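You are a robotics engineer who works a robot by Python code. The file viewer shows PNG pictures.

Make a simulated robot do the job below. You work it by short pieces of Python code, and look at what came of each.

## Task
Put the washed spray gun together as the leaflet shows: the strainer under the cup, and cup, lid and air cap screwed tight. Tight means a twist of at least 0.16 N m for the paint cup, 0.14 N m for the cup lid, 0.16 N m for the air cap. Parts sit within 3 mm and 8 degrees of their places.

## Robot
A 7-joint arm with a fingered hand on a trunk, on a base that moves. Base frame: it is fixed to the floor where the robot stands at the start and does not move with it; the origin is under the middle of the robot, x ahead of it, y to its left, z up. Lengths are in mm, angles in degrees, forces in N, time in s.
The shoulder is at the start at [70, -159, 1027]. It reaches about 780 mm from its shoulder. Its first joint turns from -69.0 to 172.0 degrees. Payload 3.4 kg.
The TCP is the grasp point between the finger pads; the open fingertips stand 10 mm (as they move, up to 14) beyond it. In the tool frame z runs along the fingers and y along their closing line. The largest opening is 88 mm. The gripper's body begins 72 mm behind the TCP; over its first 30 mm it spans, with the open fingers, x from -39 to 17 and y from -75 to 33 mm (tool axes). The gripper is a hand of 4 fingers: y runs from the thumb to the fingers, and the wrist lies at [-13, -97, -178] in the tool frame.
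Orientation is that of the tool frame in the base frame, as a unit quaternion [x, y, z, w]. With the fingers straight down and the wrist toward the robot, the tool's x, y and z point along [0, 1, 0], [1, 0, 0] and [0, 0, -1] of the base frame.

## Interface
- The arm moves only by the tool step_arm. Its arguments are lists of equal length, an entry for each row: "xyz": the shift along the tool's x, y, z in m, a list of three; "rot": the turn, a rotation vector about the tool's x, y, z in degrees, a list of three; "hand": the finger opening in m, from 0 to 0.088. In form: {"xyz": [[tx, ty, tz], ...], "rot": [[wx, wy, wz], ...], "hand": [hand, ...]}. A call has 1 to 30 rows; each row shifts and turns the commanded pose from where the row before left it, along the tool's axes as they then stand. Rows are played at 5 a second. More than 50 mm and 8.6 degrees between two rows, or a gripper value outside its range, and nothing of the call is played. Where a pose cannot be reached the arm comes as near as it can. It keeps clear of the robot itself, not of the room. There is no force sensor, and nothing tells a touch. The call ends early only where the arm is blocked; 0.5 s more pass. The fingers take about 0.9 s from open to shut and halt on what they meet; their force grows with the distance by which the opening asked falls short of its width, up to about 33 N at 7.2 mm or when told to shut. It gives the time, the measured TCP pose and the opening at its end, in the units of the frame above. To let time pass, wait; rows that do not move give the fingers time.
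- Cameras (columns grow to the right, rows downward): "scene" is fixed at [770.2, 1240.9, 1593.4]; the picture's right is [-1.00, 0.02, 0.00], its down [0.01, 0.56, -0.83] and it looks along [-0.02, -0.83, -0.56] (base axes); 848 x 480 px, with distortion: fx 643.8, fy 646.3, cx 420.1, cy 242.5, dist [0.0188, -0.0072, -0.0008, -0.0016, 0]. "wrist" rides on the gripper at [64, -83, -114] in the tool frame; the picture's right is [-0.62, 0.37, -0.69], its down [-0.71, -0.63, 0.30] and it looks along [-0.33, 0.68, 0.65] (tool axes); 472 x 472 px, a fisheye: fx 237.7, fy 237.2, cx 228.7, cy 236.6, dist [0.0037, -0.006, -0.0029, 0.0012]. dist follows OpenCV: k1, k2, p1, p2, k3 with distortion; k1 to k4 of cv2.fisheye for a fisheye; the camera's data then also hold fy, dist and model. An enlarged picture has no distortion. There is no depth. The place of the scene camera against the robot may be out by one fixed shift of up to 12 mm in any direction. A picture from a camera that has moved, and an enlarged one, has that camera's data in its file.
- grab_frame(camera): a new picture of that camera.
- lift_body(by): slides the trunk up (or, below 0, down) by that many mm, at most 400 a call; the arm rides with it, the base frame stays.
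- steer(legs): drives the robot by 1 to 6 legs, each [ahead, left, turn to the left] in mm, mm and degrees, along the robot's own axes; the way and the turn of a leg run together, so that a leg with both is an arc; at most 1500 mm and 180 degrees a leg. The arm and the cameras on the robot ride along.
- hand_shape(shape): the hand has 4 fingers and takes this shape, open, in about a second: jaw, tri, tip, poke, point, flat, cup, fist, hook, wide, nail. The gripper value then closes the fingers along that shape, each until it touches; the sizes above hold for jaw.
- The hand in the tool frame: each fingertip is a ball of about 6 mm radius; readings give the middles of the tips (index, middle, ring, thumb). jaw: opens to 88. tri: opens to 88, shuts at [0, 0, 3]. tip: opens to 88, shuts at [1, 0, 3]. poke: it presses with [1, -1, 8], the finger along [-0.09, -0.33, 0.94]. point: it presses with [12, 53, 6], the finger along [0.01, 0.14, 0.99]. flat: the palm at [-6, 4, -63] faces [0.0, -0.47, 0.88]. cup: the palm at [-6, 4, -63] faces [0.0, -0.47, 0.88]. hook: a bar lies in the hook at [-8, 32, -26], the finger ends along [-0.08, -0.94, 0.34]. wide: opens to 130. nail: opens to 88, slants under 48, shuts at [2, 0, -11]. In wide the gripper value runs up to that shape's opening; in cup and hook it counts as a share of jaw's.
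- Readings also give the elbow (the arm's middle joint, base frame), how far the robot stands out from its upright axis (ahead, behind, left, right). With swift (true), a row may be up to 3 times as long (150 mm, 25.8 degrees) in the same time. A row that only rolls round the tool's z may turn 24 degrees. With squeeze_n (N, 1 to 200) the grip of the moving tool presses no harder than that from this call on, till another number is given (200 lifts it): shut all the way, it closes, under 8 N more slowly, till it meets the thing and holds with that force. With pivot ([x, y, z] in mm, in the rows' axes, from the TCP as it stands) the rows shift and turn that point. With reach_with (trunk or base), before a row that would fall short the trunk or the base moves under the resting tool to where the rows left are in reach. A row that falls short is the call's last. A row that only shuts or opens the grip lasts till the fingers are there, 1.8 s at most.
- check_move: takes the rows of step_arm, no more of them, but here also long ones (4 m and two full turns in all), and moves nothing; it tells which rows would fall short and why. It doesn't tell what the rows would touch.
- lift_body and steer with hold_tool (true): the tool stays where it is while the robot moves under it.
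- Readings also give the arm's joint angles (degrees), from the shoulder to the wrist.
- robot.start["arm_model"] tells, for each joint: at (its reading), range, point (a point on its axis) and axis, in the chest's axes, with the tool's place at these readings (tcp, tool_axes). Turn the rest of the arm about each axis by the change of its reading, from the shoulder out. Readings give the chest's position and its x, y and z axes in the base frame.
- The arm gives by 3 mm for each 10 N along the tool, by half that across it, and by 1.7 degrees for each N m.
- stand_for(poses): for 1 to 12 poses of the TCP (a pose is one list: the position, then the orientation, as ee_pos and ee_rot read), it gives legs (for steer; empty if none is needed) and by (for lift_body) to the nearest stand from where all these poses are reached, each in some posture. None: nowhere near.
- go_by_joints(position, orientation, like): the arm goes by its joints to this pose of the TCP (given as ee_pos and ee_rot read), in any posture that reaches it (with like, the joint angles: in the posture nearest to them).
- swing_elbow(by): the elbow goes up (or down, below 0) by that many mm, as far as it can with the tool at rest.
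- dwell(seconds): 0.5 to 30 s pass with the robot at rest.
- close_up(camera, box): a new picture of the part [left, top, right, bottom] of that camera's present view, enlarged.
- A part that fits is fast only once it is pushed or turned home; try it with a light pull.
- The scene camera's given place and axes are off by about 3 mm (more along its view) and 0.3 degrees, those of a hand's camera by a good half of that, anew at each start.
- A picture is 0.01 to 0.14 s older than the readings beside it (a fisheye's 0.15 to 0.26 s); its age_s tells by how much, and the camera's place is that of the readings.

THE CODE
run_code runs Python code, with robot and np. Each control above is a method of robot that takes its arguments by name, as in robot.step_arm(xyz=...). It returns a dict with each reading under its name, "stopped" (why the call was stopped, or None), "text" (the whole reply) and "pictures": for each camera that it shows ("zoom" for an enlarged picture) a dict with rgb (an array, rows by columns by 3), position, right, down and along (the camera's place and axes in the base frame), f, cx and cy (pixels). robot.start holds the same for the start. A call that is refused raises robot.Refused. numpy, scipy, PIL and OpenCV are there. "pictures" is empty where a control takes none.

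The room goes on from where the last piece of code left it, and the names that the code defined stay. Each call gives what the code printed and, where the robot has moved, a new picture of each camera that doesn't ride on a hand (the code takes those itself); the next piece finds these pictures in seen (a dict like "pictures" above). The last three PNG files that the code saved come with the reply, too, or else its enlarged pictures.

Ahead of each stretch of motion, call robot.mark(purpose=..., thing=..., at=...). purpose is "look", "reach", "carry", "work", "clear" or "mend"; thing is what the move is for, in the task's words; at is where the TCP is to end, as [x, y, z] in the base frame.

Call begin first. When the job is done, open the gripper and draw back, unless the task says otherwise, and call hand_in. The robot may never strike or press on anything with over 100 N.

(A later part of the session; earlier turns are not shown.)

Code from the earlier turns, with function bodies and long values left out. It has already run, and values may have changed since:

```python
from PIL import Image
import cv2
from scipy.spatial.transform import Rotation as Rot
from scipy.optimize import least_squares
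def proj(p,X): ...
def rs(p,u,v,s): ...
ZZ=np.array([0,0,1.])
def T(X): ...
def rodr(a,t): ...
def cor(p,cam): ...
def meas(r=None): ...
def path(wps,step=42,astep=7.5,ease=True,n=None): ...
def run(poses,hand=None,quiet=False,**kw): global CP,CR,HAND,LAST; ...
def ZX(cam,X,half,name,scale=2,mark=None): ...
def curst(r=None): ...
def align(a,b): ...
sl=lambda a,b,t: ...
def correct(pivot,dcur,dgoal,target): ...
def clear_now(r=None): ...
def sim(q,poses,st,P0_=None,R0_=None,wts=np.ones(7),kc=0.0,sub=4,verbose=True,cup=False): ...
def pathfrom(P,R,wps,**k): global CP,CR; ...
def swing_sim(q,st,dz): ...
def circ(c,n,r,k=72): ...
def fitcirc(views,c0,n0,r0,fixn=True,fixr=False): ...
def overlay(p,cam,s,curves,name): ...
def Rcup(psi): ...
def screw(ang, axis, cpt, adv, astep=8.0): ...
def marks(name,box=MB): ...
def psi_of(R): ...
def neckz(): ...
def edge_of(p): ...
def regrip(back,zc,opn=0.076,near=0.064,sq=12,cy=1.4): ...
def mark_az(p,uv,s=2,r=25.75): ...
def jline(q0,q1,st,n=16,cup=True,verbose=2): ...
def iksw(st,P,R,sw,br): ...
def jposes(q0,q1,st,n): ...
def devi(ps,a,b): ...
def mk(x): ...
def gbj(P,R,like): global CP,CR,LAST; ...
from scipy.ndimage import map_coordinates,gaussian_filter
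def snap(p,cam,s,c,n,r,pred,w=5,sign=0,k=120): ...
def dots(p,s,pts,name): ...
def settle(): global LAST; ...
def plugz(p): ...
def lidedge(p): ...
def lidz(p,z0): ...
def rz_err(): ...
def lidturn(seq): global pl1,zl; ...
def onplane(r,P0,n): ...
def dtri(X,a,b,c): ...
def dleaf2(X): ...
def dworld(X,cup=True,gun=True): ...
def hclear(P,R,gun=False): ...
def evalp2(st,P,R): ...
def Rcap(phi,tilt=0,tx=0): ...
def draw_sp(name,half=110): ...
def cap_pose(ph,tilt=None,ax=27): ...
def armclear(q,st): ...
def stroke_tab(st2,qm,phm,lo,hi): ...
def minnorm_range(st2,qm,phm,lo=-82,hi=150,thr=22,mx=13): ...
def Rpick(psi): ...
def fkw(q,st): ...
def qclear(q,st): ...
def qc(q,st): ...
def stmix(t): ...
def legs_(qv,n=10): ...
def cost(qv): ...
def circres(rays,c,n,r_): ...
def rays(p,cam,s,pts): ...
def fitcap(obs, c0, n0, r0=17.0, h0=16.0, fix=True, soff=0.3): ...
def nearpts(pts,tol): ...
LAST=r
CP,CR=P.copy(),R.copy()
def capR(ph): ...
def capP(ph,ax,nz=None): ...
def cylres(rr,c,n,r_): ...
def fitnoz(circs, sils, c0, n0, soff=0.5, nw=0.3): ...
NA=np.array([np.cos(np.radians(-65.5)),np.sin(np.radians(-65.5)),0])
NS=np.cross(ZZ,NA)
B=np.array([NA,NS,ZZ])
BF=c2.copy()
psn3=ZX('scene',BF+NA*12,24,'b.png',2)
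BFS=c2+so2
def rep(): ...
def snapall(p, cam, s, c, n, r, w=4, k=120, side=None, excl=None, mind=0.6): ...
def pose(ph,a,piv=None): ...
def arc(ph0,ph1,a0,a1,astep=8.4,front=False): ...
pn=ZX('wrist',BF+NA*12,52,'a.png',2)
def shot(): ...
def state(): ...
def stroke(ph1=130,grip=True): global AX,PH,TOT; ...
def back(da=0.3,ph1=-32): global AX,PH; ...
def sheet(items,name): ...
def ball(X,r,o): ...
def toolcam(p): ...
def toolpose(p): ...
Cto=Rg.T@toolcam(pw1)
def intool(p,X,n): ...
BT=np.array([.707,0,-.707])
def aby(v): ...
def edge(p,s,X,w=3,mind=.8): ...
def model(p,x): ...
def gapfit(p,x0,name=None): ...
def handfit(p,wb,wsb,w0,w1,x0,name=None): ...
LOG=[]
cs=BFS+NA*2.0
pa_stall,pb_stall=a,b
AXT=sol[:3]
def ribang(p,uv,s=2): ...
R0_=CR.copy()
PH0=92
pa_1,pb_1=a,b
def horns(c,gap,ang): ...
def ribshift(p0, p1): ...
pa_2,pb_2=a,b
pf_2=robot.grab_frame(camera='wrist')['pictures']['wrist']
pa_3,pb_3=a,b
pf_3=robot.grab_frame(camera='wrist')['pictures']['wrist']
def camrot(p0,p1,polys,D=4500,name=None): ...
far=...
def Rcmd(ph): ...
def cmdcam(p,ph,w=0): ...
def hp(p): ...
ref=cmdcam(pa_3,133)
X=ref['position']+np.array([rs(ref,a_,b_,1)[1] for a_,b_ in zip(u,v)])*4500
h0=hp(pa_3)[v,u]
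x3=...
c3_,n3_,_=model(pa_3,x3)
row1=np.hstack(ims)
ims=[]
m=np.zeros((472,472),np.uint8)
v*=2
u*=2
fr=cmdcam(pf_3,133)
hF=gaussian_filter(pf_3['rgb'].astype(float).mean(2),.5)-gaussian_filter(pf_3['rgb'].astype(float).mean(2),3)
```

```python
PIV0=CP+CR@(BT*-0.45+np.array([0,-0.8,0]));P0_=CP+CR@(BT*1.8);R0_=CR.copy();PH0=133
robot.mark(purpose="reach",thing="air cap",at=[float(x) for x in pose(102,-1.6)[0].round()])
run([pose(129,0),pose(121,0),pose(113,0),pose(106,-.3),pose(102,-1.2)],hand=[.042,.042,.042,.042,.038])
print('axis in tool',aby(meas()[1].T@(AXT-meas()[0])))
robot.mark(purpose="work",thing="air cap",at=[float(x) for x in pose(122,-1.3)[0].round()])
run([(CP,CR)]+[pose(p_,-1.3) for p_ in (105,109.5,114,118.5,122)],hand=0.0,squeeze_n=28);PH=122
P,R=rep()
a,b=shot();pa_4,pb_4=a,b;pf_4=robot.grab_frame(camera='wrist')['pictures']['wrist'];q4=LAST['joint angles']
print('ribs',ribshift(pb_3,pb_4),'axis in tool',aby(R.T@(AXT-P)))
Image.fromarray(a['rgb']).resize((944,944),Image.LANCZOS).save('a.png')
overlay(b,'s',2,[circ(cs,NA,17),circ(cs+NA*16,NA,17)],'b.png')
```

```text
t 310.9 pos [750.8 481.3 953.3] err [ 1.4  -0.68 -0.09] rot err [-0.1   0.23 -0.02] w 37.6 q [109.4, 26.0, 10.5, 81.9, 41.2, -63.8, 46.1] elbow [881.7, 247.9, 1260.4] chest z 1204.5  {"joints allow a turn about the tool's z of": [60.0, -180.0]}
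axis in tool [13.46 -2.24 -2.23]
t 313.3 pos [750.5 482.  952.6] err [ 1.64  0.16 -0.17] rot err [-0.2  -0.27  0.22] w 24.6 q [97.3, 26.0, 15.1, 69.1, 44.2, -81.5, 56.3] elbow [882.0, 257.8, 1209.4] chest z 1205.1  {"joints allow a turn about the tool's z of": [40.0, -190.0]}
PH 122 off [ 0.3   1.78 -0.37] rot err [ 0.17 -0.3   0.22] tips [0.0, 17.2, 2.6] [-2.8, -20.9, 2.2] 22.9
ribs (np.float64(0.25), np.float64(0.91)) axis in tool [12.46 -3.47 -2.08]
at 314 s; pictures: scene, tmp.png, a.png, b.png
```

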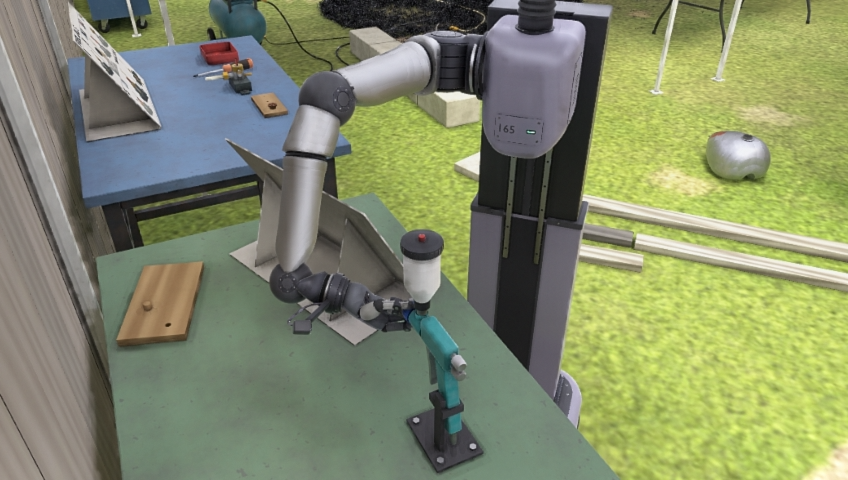

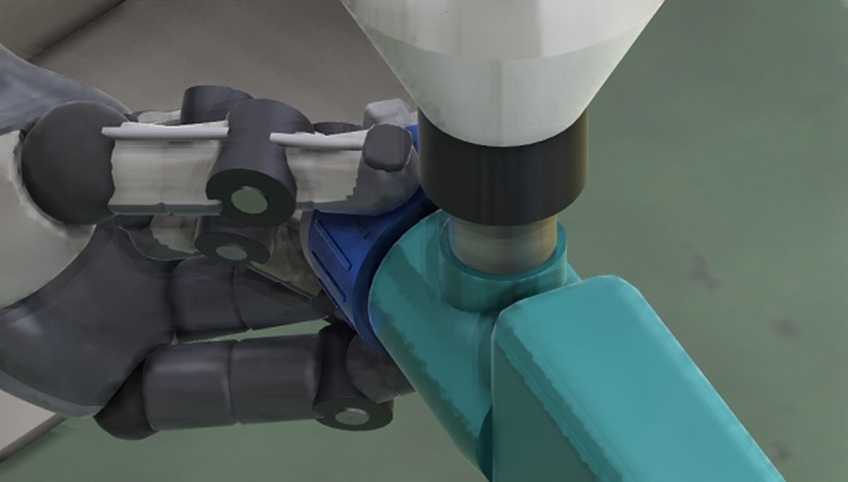

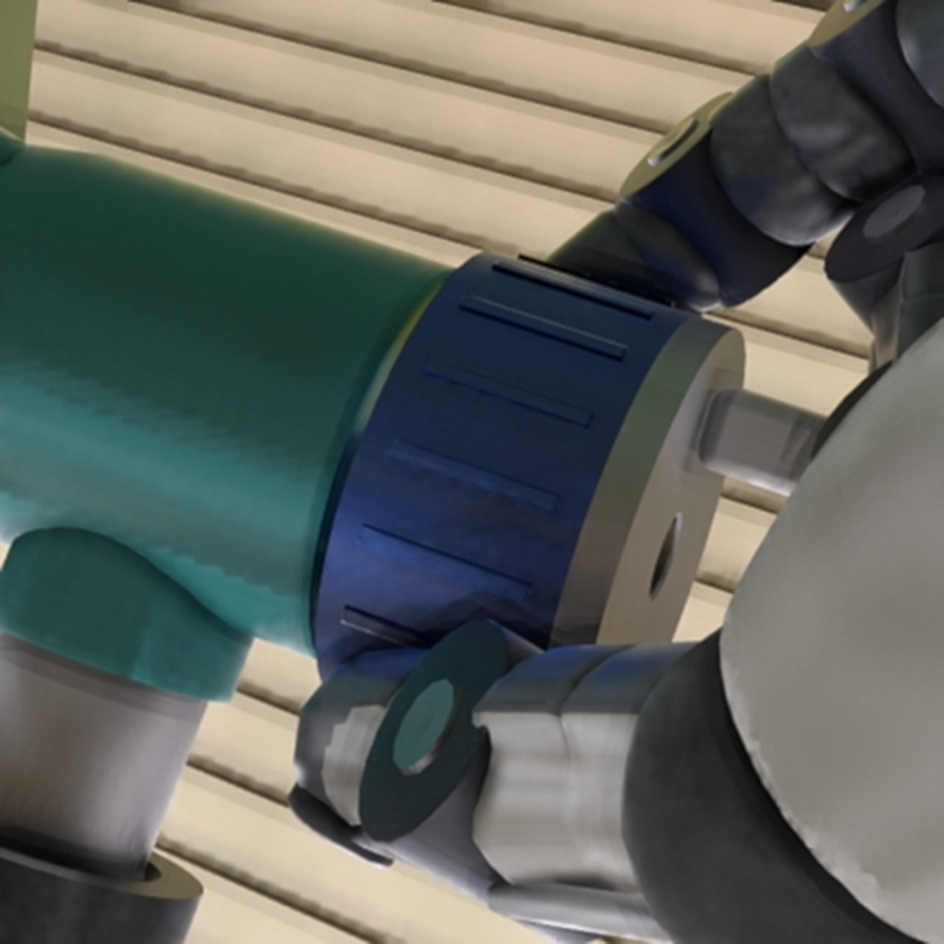

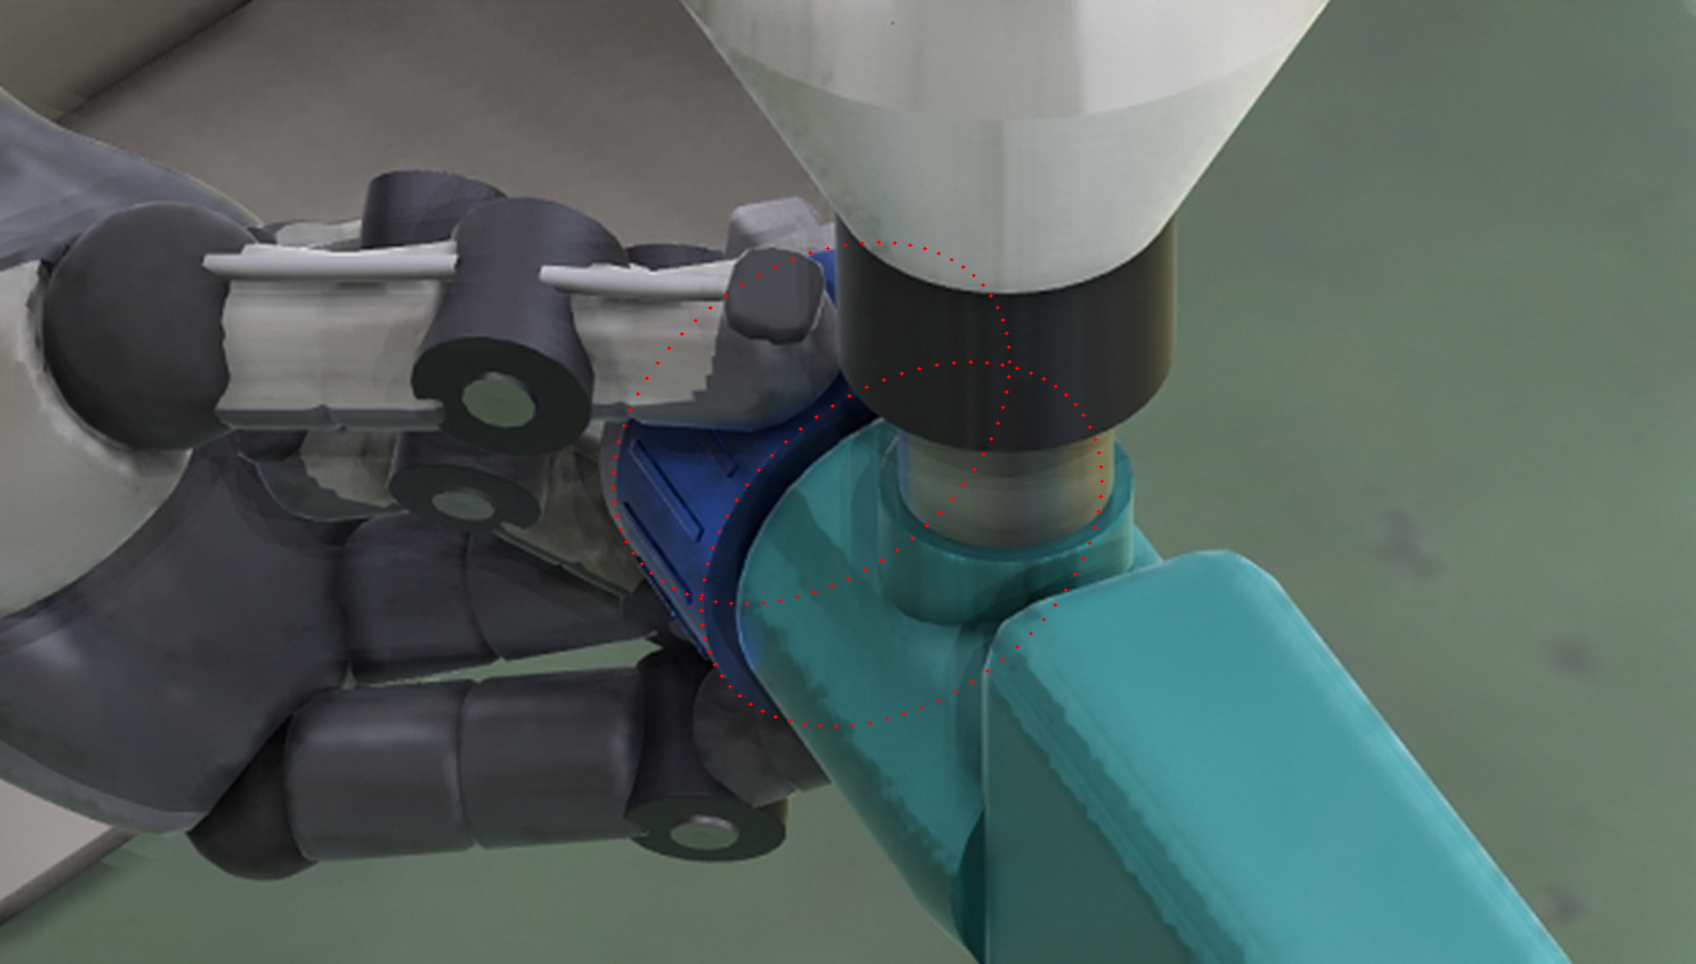

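```python
def lag(p,ph,pr,phr,polys=far,D=4500):
    a_=cmdcam(pr,phr);b_=dict(p);b_.update({k:cmdcam(p,ph)[k] for k in('right','down','along')})
    g0=cv2.cvtColor(pr['rgb'],cv2.COLOR_RGB2GRAY);g1=cv2.cvtColor(p['rgb'],cv2.COLOR_RGB2GRAY);m=np.zeros(g0.shape,np.uint8)
    for pl in polys: cv2.fillPoly(m,[np.round(np.array(pl)/2).astype(np.int32)],1)
    f=lambda g:(lambda h:h/(gaussian_filter(np.abs(h),8)+2))(gaussian_filter(g.astype(float),.8)-gaussian_filter(g.astype(float),4))
    h0,h1=f(g0),f(g1);v,u=np.nonzero(m);X=a_['position']+np.array([rs(a_,x,y,1)[1] for x,y in zip(u,v)])*D
    def res(w):
        Rr=Rot.from_rotvec(B.T@np.radians(w)).as_matrix();q=dict(b_)
        for k in('right','down','along'): q[k]=Rr@b_[k]
        uv=proj(q,X);return map_coordinates(h1,[uv[:,1],uv[:,0]],order=1,mode='nearest')-h0[v,u]
    best=min((least_squares(res,np.array([w0,0,0.]),x_scale=.1,loss='soft_l1',f_scale=.3,jac='3-point') for w0 in(-.5,0.01,.5,1)),key=lambda s:s.cost);return best.x,round(float(np.std(best.fun)),2)
far2=[[(345,295),(590,345),(570,385),(470,440),(420,440),(335,420)],[(15,330),(150,320),(140,390),(100,490),(15,490)],[(400,690),(480,690),(580,660),(590,700),(545,790),(400,770)],[(620,350),(715,375),(705,420),(640,390)]]
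print('now vs free at 133',lag(pf_4,122,pf_3,133,far2));print('27 N vs free',lag(pf_2,133,pf_3,133,far2))
Image.fromarray(np.hstack([pf_4['rgb'],pf_3['rgb']])).resize((1888,944),Image.LANCZOS).save('c.png')
Image.fromarray(np.hstack([p['rgb'] for p in (LOG[1][2],pa_1,pa_2,pa_4)])).save('a.png')
```

```text
now vs free at 133 (array([-0.  , -0.35,  0.06]), 0.7)
27 N vs free (array([0.61, 0.13, 0.09]), 0.25)
at 314 s; pictures: c.png, a.png
```

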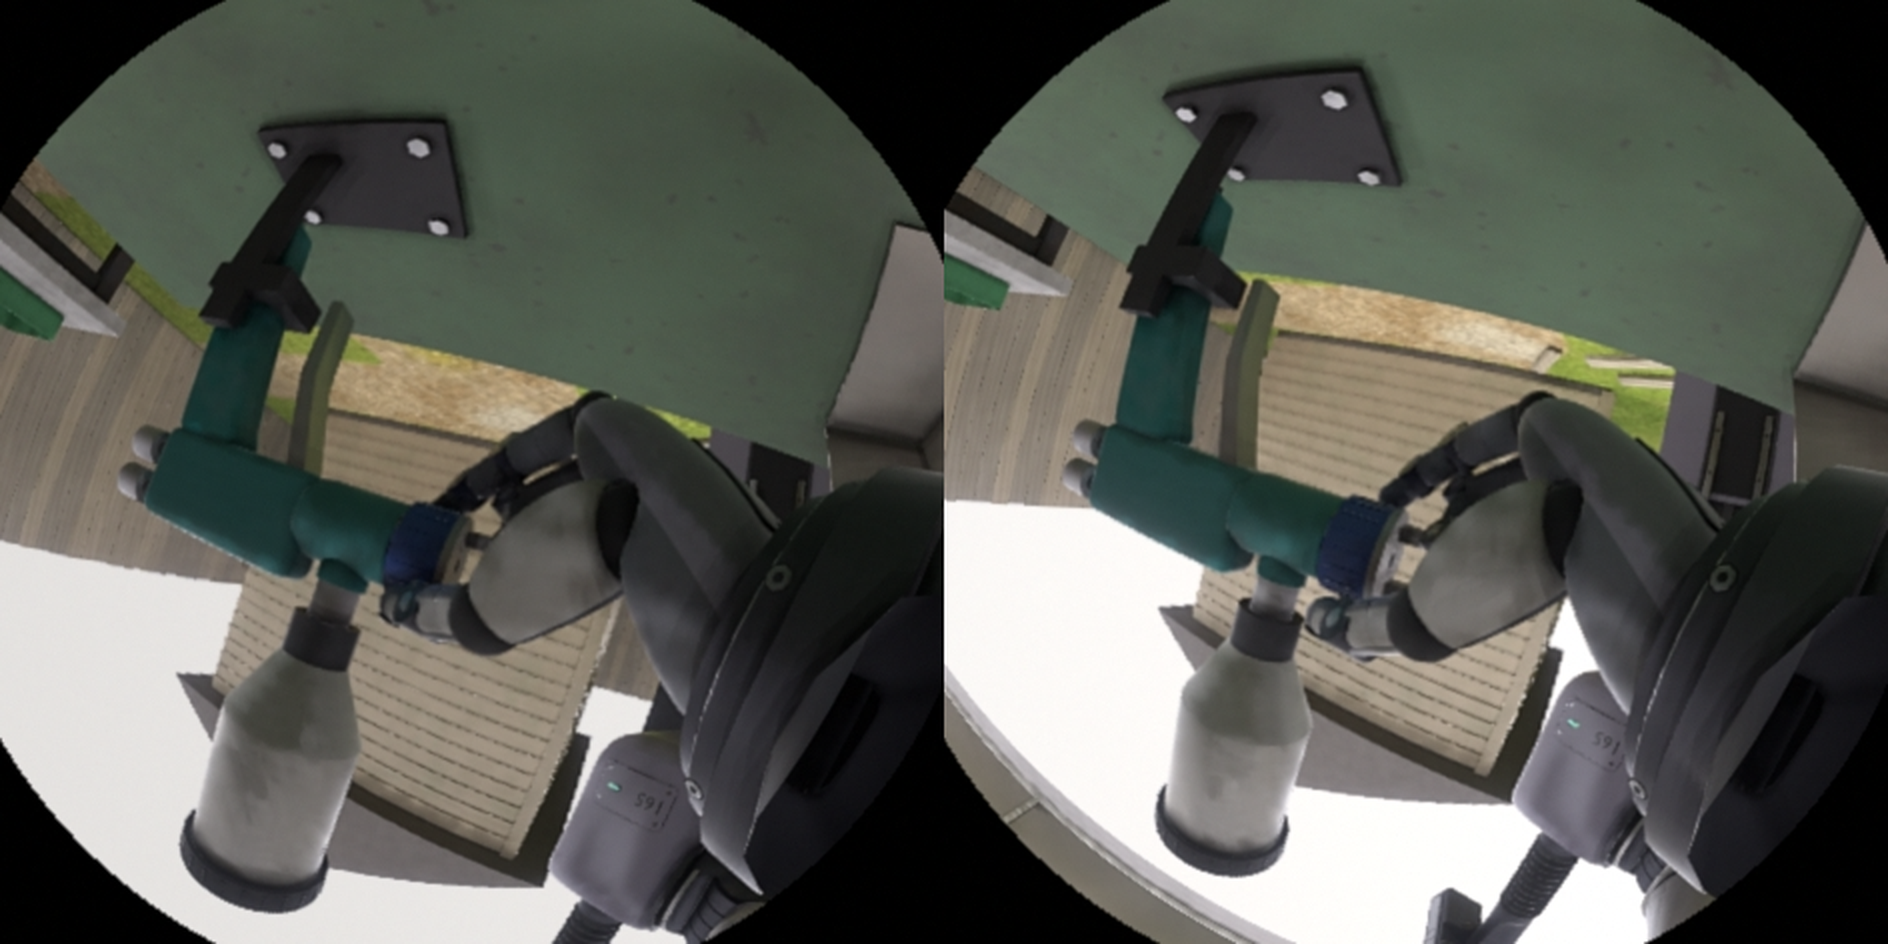

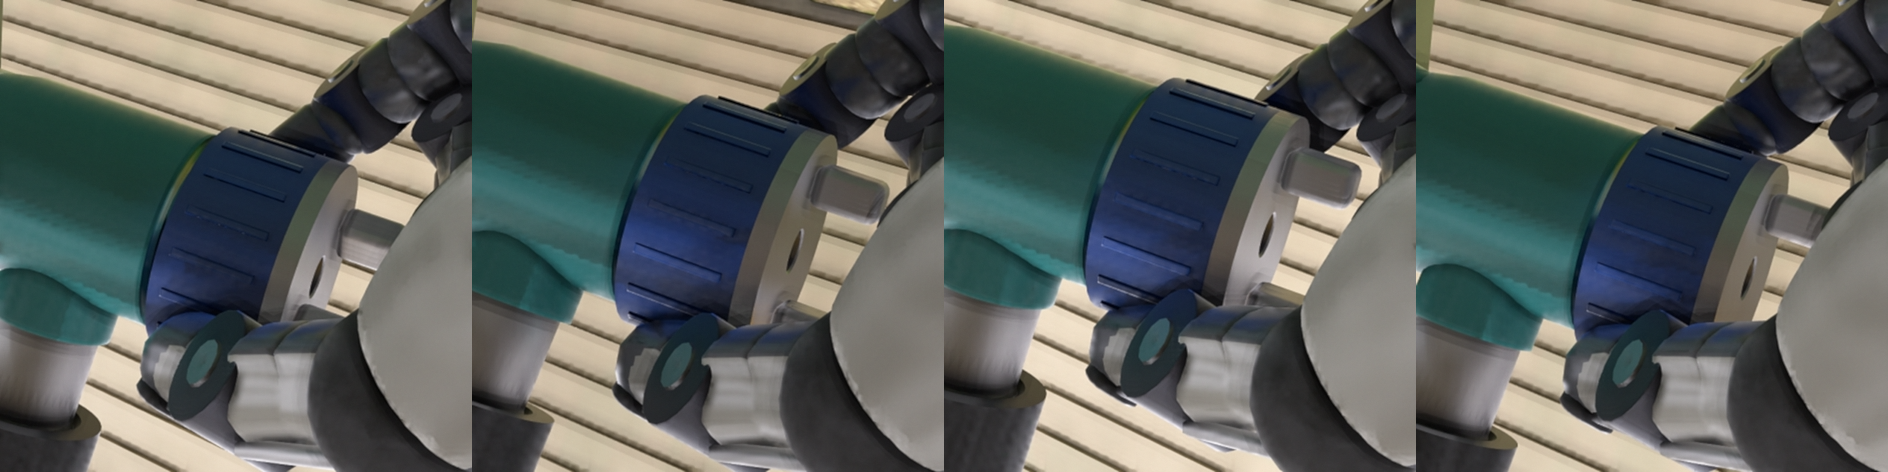

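```python
robot.mark(purpose="work",thing="air cap",at=[float(x) for x in pose(134,-1.3)[0].round()])
run([pose(p_,-1.3) for p_ in (123.5,127,130.5,134)],hand=0.0,squeeze_n=33);PH=134
state();pf_5s=robot.grab_frame(camera='wrist')['pictures']['wrist']
P,R=rep()
a,b=shot();pa_5,pb_5=a,b;pf_5=robot.grab_frame(camera='wrist')['pictures']['wrist'];q5=LAST['joint angles']
print('ribs',ribshift(pb_3,pb_5),'axis in tool',aby(R.T@(AXT-P)))
print('stale',lag(pf_5s,134,pf_3,133,far),'settled',lag(pf_5,134,pf_3,133,far))
Image.fromarray(a['rgb']).resize((944,944),Image.LANCZOS).save('a.png')
overlay(b,'s',2,[circ(cs,NA,17),circ(cs+NA*16,NA,17)],'b.png')
```

```text
t 315.2 pos [750.  482.  952.1] err [ 1.53  0.33 -0.4 ] rot err [ 0.25 -0.99  0.33] w 22.3 q [90.3, 25.6, 18.4, 62.5, 47.1, -90.5, 62.1] elbow [877.4, 255.0, 1176.4] chest z 1205.1  {"joints allow a turn about the tool's z of": [30.0, -190.0]}
  TOT 1137 PH 134 t 315.2 off [ 0.33  1.53 -0.4 ] rot err [ 1.   -0.19  0.33] index [-0.4 18.1  2.4] thumb [ -2.8 -20.9   2.2] w 22.3 q [ 90.  26.  18.  62.  47. -90.  62.]
PH 134 off [ 0.64  1.49 -0.3 ] rot err [ 0.74 -0.24  0.09] tips [0.4, 18.5, 2.7] [-2.8, -20.9, 2.2] 22.3
ribs (np.float64(7.5), np.float64(0.86)) axis in tool [12.79 -3.43 -1.96]
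stale (array([ 1.12, -0.03,  0.16]), 0.27) settled (array([ 0.82, -0.16, -0.26]), 0.26)
at 316 s; pictures: scene, tmp.png, a.png, b.png
```

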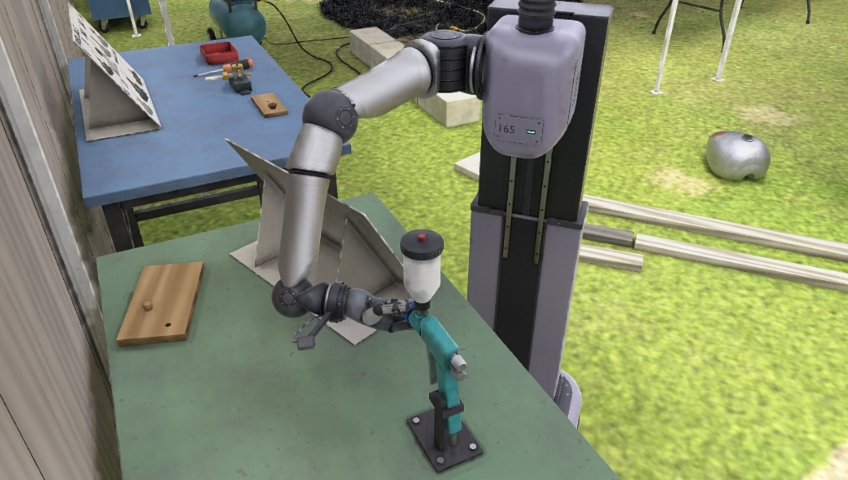

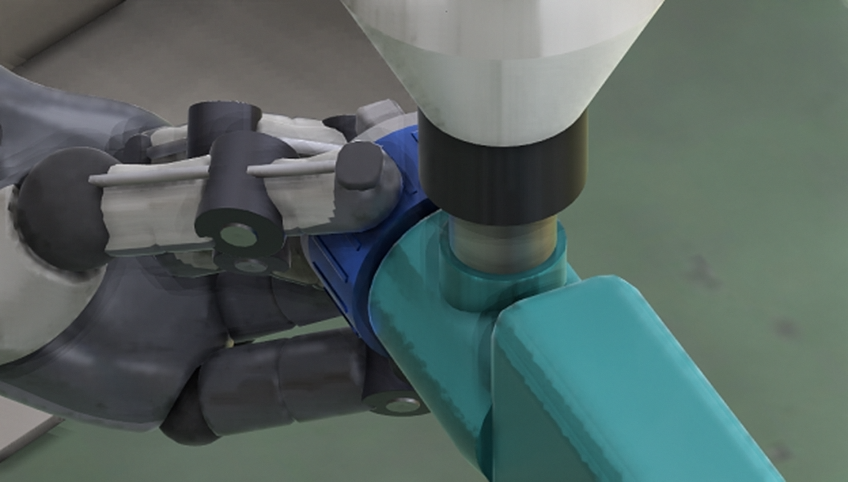

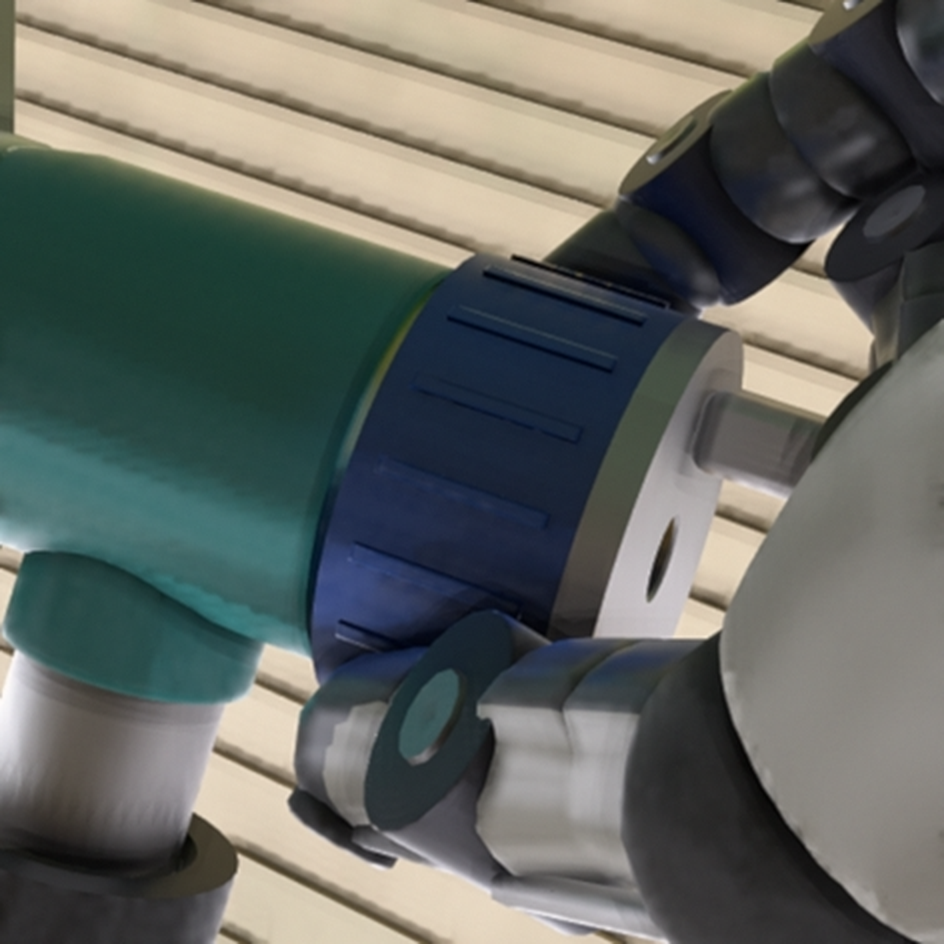

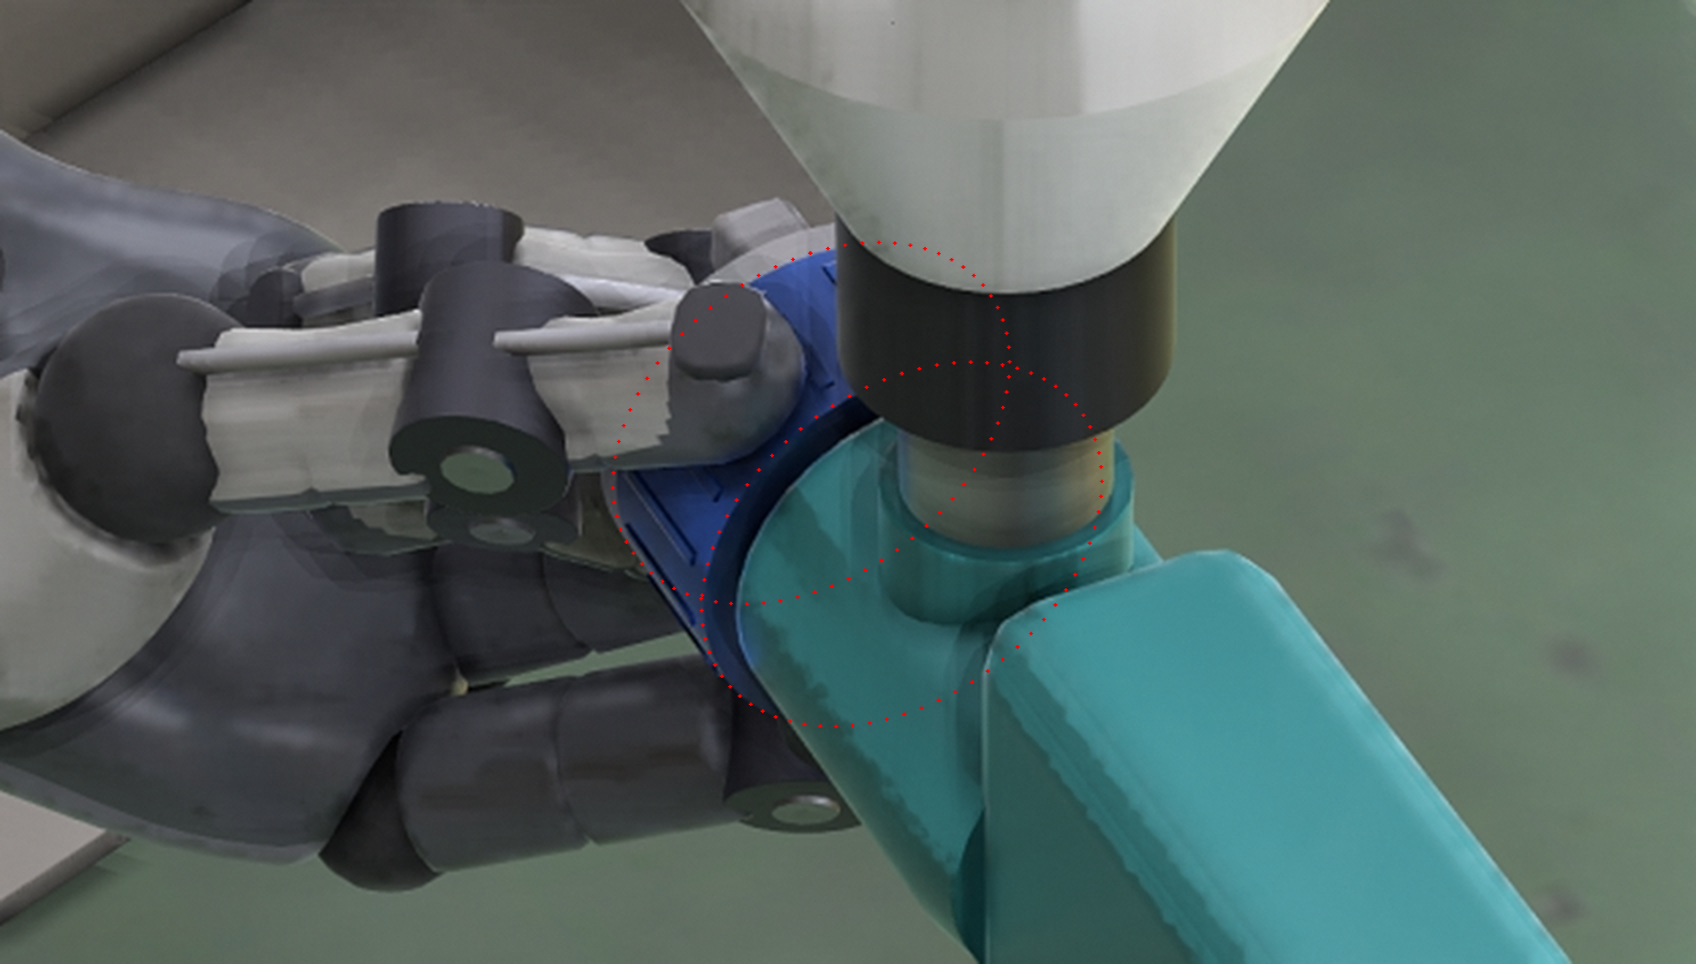

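```python
robot.mark(purpose="clear",thing="air cap",at=[float(x) for x in CP.round()])
run([(CP,CR)],hand=0.043)
P,R=rep()
a,b=shot();pa_6,pb_6=a,b;pf_6=robot.grab_frame(camera='wrist')['pictures']['wrist']
print('ribs on release',ribshift(pb_5,pb_6),'total',ribshift(pb_3,pb_6))
w=lag(pf_5,134,pf_6,134,far);print('loaded vs free',w,'N m',w[0][0]/1.7,'| free now vs free before',lag(pf_6,134,pf_3,133,far))
Image.fromarray(a['rgb']).resize((944,944),Image.LANCZOS).save('a.png')
overlay(b,'s',2,[circ(cs,NA,17),circ(cs+NA*16,NA,17)],'b.png')
st1=curst();q=np.array(LAST['joint angles'])
for name,d in (('a',NA*35+NS*60+ZZ*50),('b',NA*30+NS*70+ZZ*20),('c',NA*20+NS*80+ZZ*70)):
    ps_=path([(CP+NA*14+CR@BT*6,CR),(CP+d,CR)],step=25);o=sim(q,ps_,st1,verbose=0)
    print(name,[(round(float(hclear(p_+P-CP,r_).min())),round(float(armclear(x[0],st1)[0])),round(x[4],1)) for (p_,r_),x in zip(ps_,o)],o[-1][0].round())
```

```text
t 317.4 pos [751.3 481.4 952.8] err [ 2.83 -0.27  0.3 ] rot err [-0.05 -0.1  -0.1 ] w 44.2 q [89.7, 25.9, 18.6, 62.3, 47.6, -90.9, 62.4] elbow [878.7, 255.0, 1179.0] chest z 1204.2  {"joints allow a turn about the tool's z of": [30.0, -190.0]}
PH 134 off [1.55 2.51 0.3 ] rot err [ 0.07 -0.09 -0.1 ] tips [0.1, 27.8, 3.3] [0.6, -27.6, 1.9] 43.8
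ribs on release (np.float64(0.0), np.float64(0.81)) total (np.float64(7.5), np.float64(0.78))
loaded vs free (array([ 0.87, -0.11,  0.08]), 0.28) N m 0.5114309245158514 | free now vs free before (array([-0.05, -0.06, -0.33]), 0.28)
Traceback (most recent call last):
  File "code152", line 11, in <module>
    ps_=path([(CP+NA*14+CR@BT*6,CR),(CP+d,CR)],step=25);o=sim(q,ps_,st1,verbose=0)
                                                          ~~~^^^^^^^^^^^^^^^^^^^^^
  File "code36", line 8, in sim
    p,Rr,psj,ax=fk(q);J=np.vstack([np.cross(ax,p-psj).T/300,ax.T])
                ~~^^^
  File "code8", line 27, in fk
    ps.append(R@PT[i]+t);ax.append(R@AX[i])
                                     ~~^^^
TypeError: 'int' object is not subscriptable
at 318 s; pictures: scene, tmp.png, a.png, b.png
```

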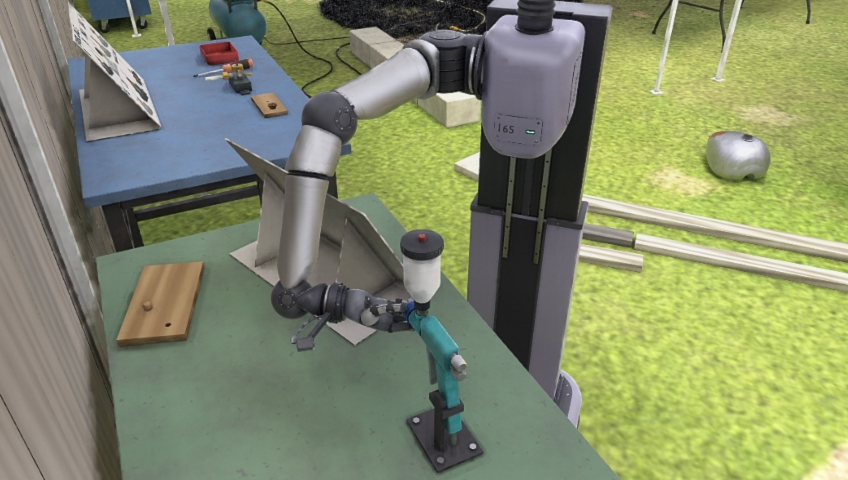

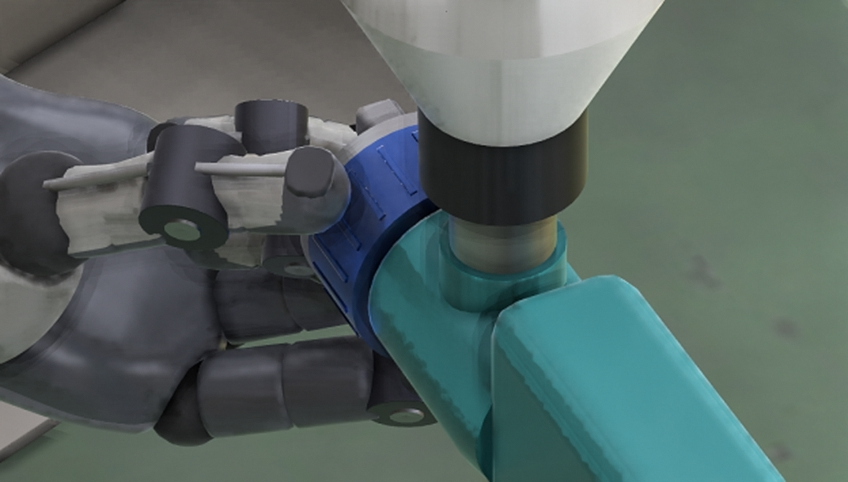

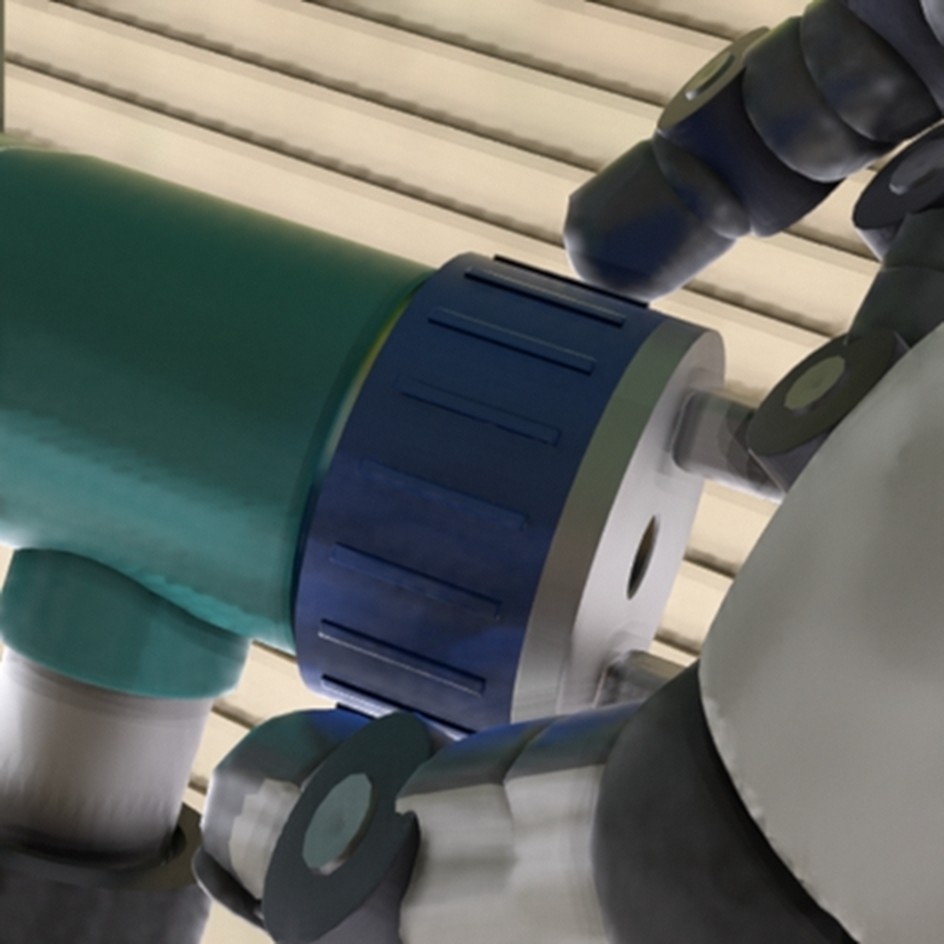

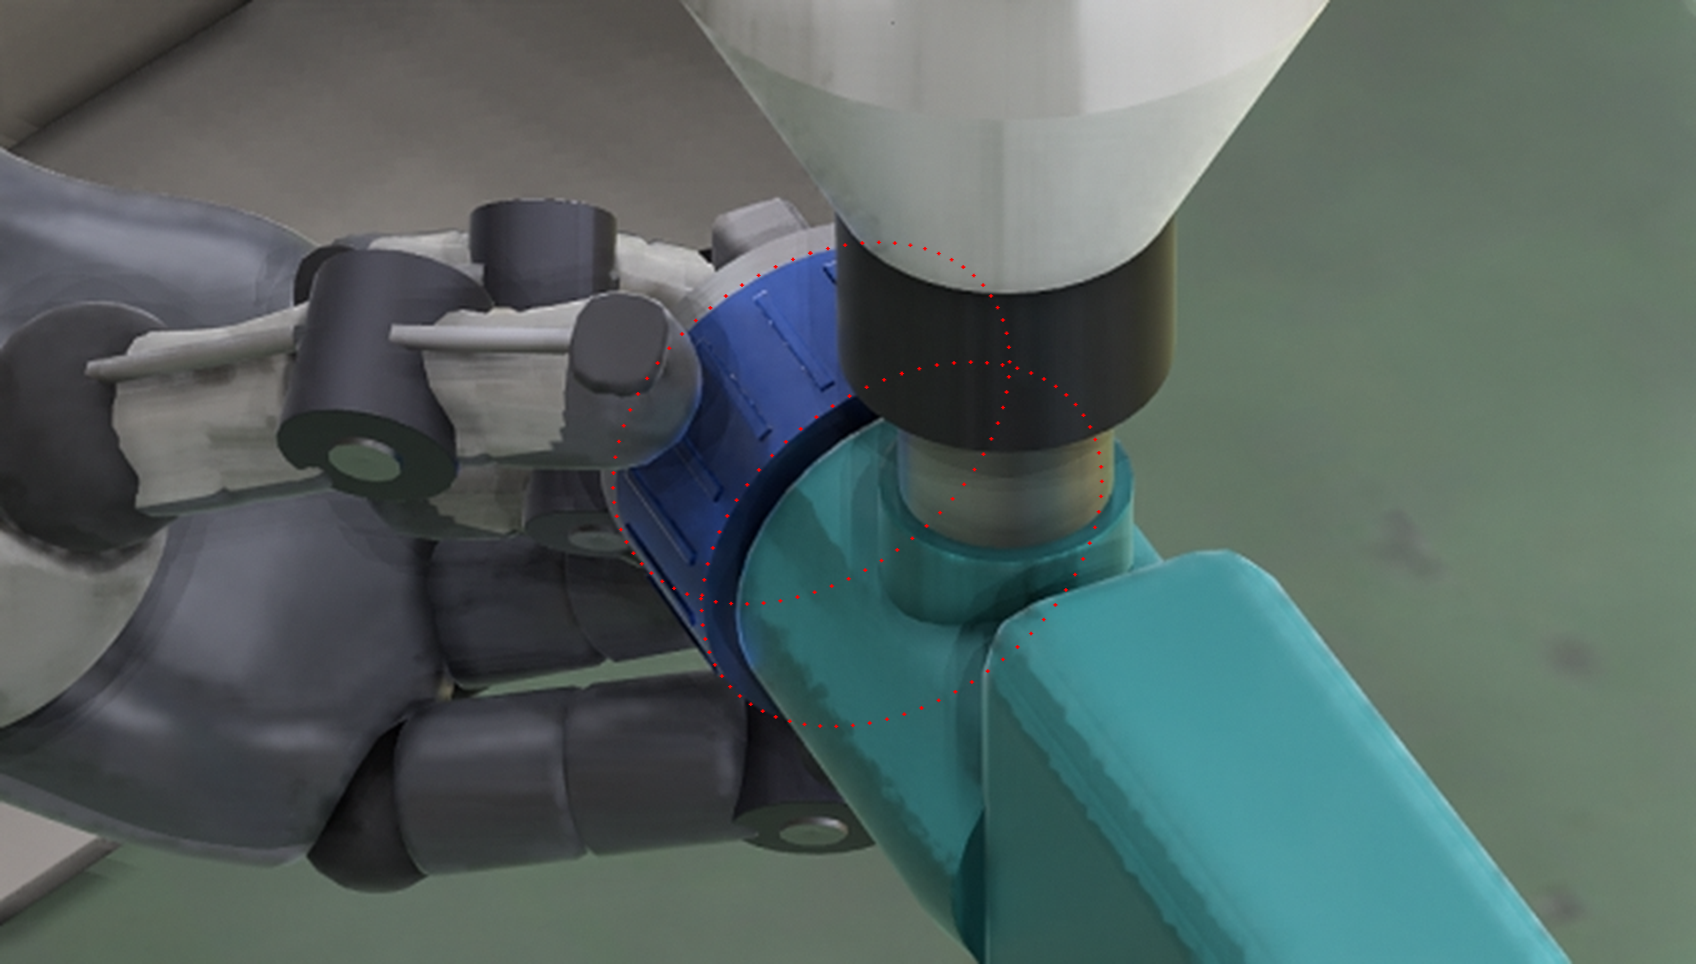

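```python
am=robot.start['arm_model']
AX=np.array(am['axis'],float);AX/=np.linalg.norm(AX,axis=1)[:,None]
st1=curst();q=np.array(LAST['joint angles']);P,R=meas();print(fkw(q,st1)[0]-P)
PLANS={}
for name,d in (('a',NA*30+NS*70+ZZ*50),('b',NA*25+NS*90+ZZ*10),('c',NA*20+NS*100+ZZ*60),('d',NA*15+NS*110-ZZ*10)):
    ps_=path([(CP+NA*14+CR@BT*12,CR),(CP+d,CR)],step=25);o=sim(q,ps_,st1,verbose=0);PLANS[name]=ps_
    print(name,[(round(float(hclear(p_+P-CP,r_).min())),round(float(armclear(x[0],st1)[0])),round(float(x[4]),1)) for (p_,r_),x in zip(ps_,o)],o[-1][0].round())
    print('   axis in tool',[aby(r_.T@(AXT-p_-P+CP)).round().tolist() for p_,r_ in ps_])
```

```text
[1.14 0.02 0.12]
a [(44, 25, 0.0), (58, 27, 0.0), (60, 37, 0.0), (62, 48, 0.0), (57, 57, 0.0), (55, 61, 0.0)] [  92.   30.   17.   52.   46. -102.   71.]
   axis in tool [[24.0, -12.0, -1.0], [39.0, -24.0, 10.0], [44.0, -25.0, 33.0], [45.0, -23.0, 57.0], [45.0, -21.0, 75.0], [45.0, -19.0, 84.0]]
b [(43, 25, 0.0), (61, 22, 0.0), (71, 19, 0.0), (81, 17, 0.0), (90, 4, 0.0), (91, -21, 0.0)] [  68.   22.   26.   12.   51. -115.   83.]
   axis in tool [[23.0, -12.0, -1.0], [37.0, -28.0, 6.0], [42.0, -41.0, 24.0], [41.0, -51.0, 45.0], [40.0, -58.0, 61.0], [39.0, -62.0, 69.0]]
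c [(43, 25, 0.0), (58, 24, 0.0), (65, 27, 0.0), (68, 34, 0.0), (70, 40, 0.0), (65, 45, 0.0), (64, 47, 0.0), (64, 47, 0.0)] [  84.   27.   21.   33.   49. -110.   80.]
   axis in tool [[23.0, -11.0, -1.0], [37.0, -25.0, 5.0], [44.0, -32.0, 24.0], [44.0, -35.0, 45.0], [42.0, -35.0, 66.0], [39.0, -35.0, 87.0], [36.0, -34.0, 104.0], [35.0, -34.0, 112.0]]
d [(43, 25, 0.0), (61, 20, 0.0), (76, 12, 0.0), (88, 0, 0.0), (97, -24, 10.4), (99, 398, 931.9), (100, 397, 933.0)] [ 170.  -23.  133.    2. -164.  115.   56.]
   axis in tool [[23.0, -11.0, -1.0], [36.0, -28.0, 4.0], [41.0, -45.0, 16.0], [39.0, -60.0, 32.0], [35.0, -74.0, 49.0], [31.0, -85.0, 62.0], [29.0, -90.0, 68.0]]
at 318 s; pictures: none, as the robot has not moved
```

```python
ps_=PLANS['a']
robot.mark(purpose="clear",thing="air cap",at=[float(x) for x in ps_[-1][0].round()])
run(ps_,hand=[0.045,0.052,0.060,0.068,0.075,0.080])
P,R=settle();print(LAST['gripper_width'],T(P))
pw_=ZX('wrist',np.array([738.1,505.4,1010]),130,'a.png',2)
ps_f=ZX('scene',np.array([738.1,505.4,1020]),70,'b.png',2)
pb_7=ZX('scene',BF+NA*12,24,'c.png',1);print('ribs',ribshift(pb_6,pb_7))
```

```text
t 319.6 pos [ 825.6  484.2 1001.9] err [ 0.99  0.8  -0.6 ] rot err [ 0.    0.03 -0.02] w 78.7 q [92.0, 30.1, 17.3, 51.2, 45.9, -102.4, 71.4] elbow [895.4, 242.1, 1184.7] chest z 1204.2  {"joints allow a turn about the tool's z of": [10.0, -200.0]}
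78.7 [ 952.15   96.39 1001.8 ]
ribs (np.float64(0.0), np.float64(0.91))
at 320 s; pictures: scene, a.png, b.png, c.png
```

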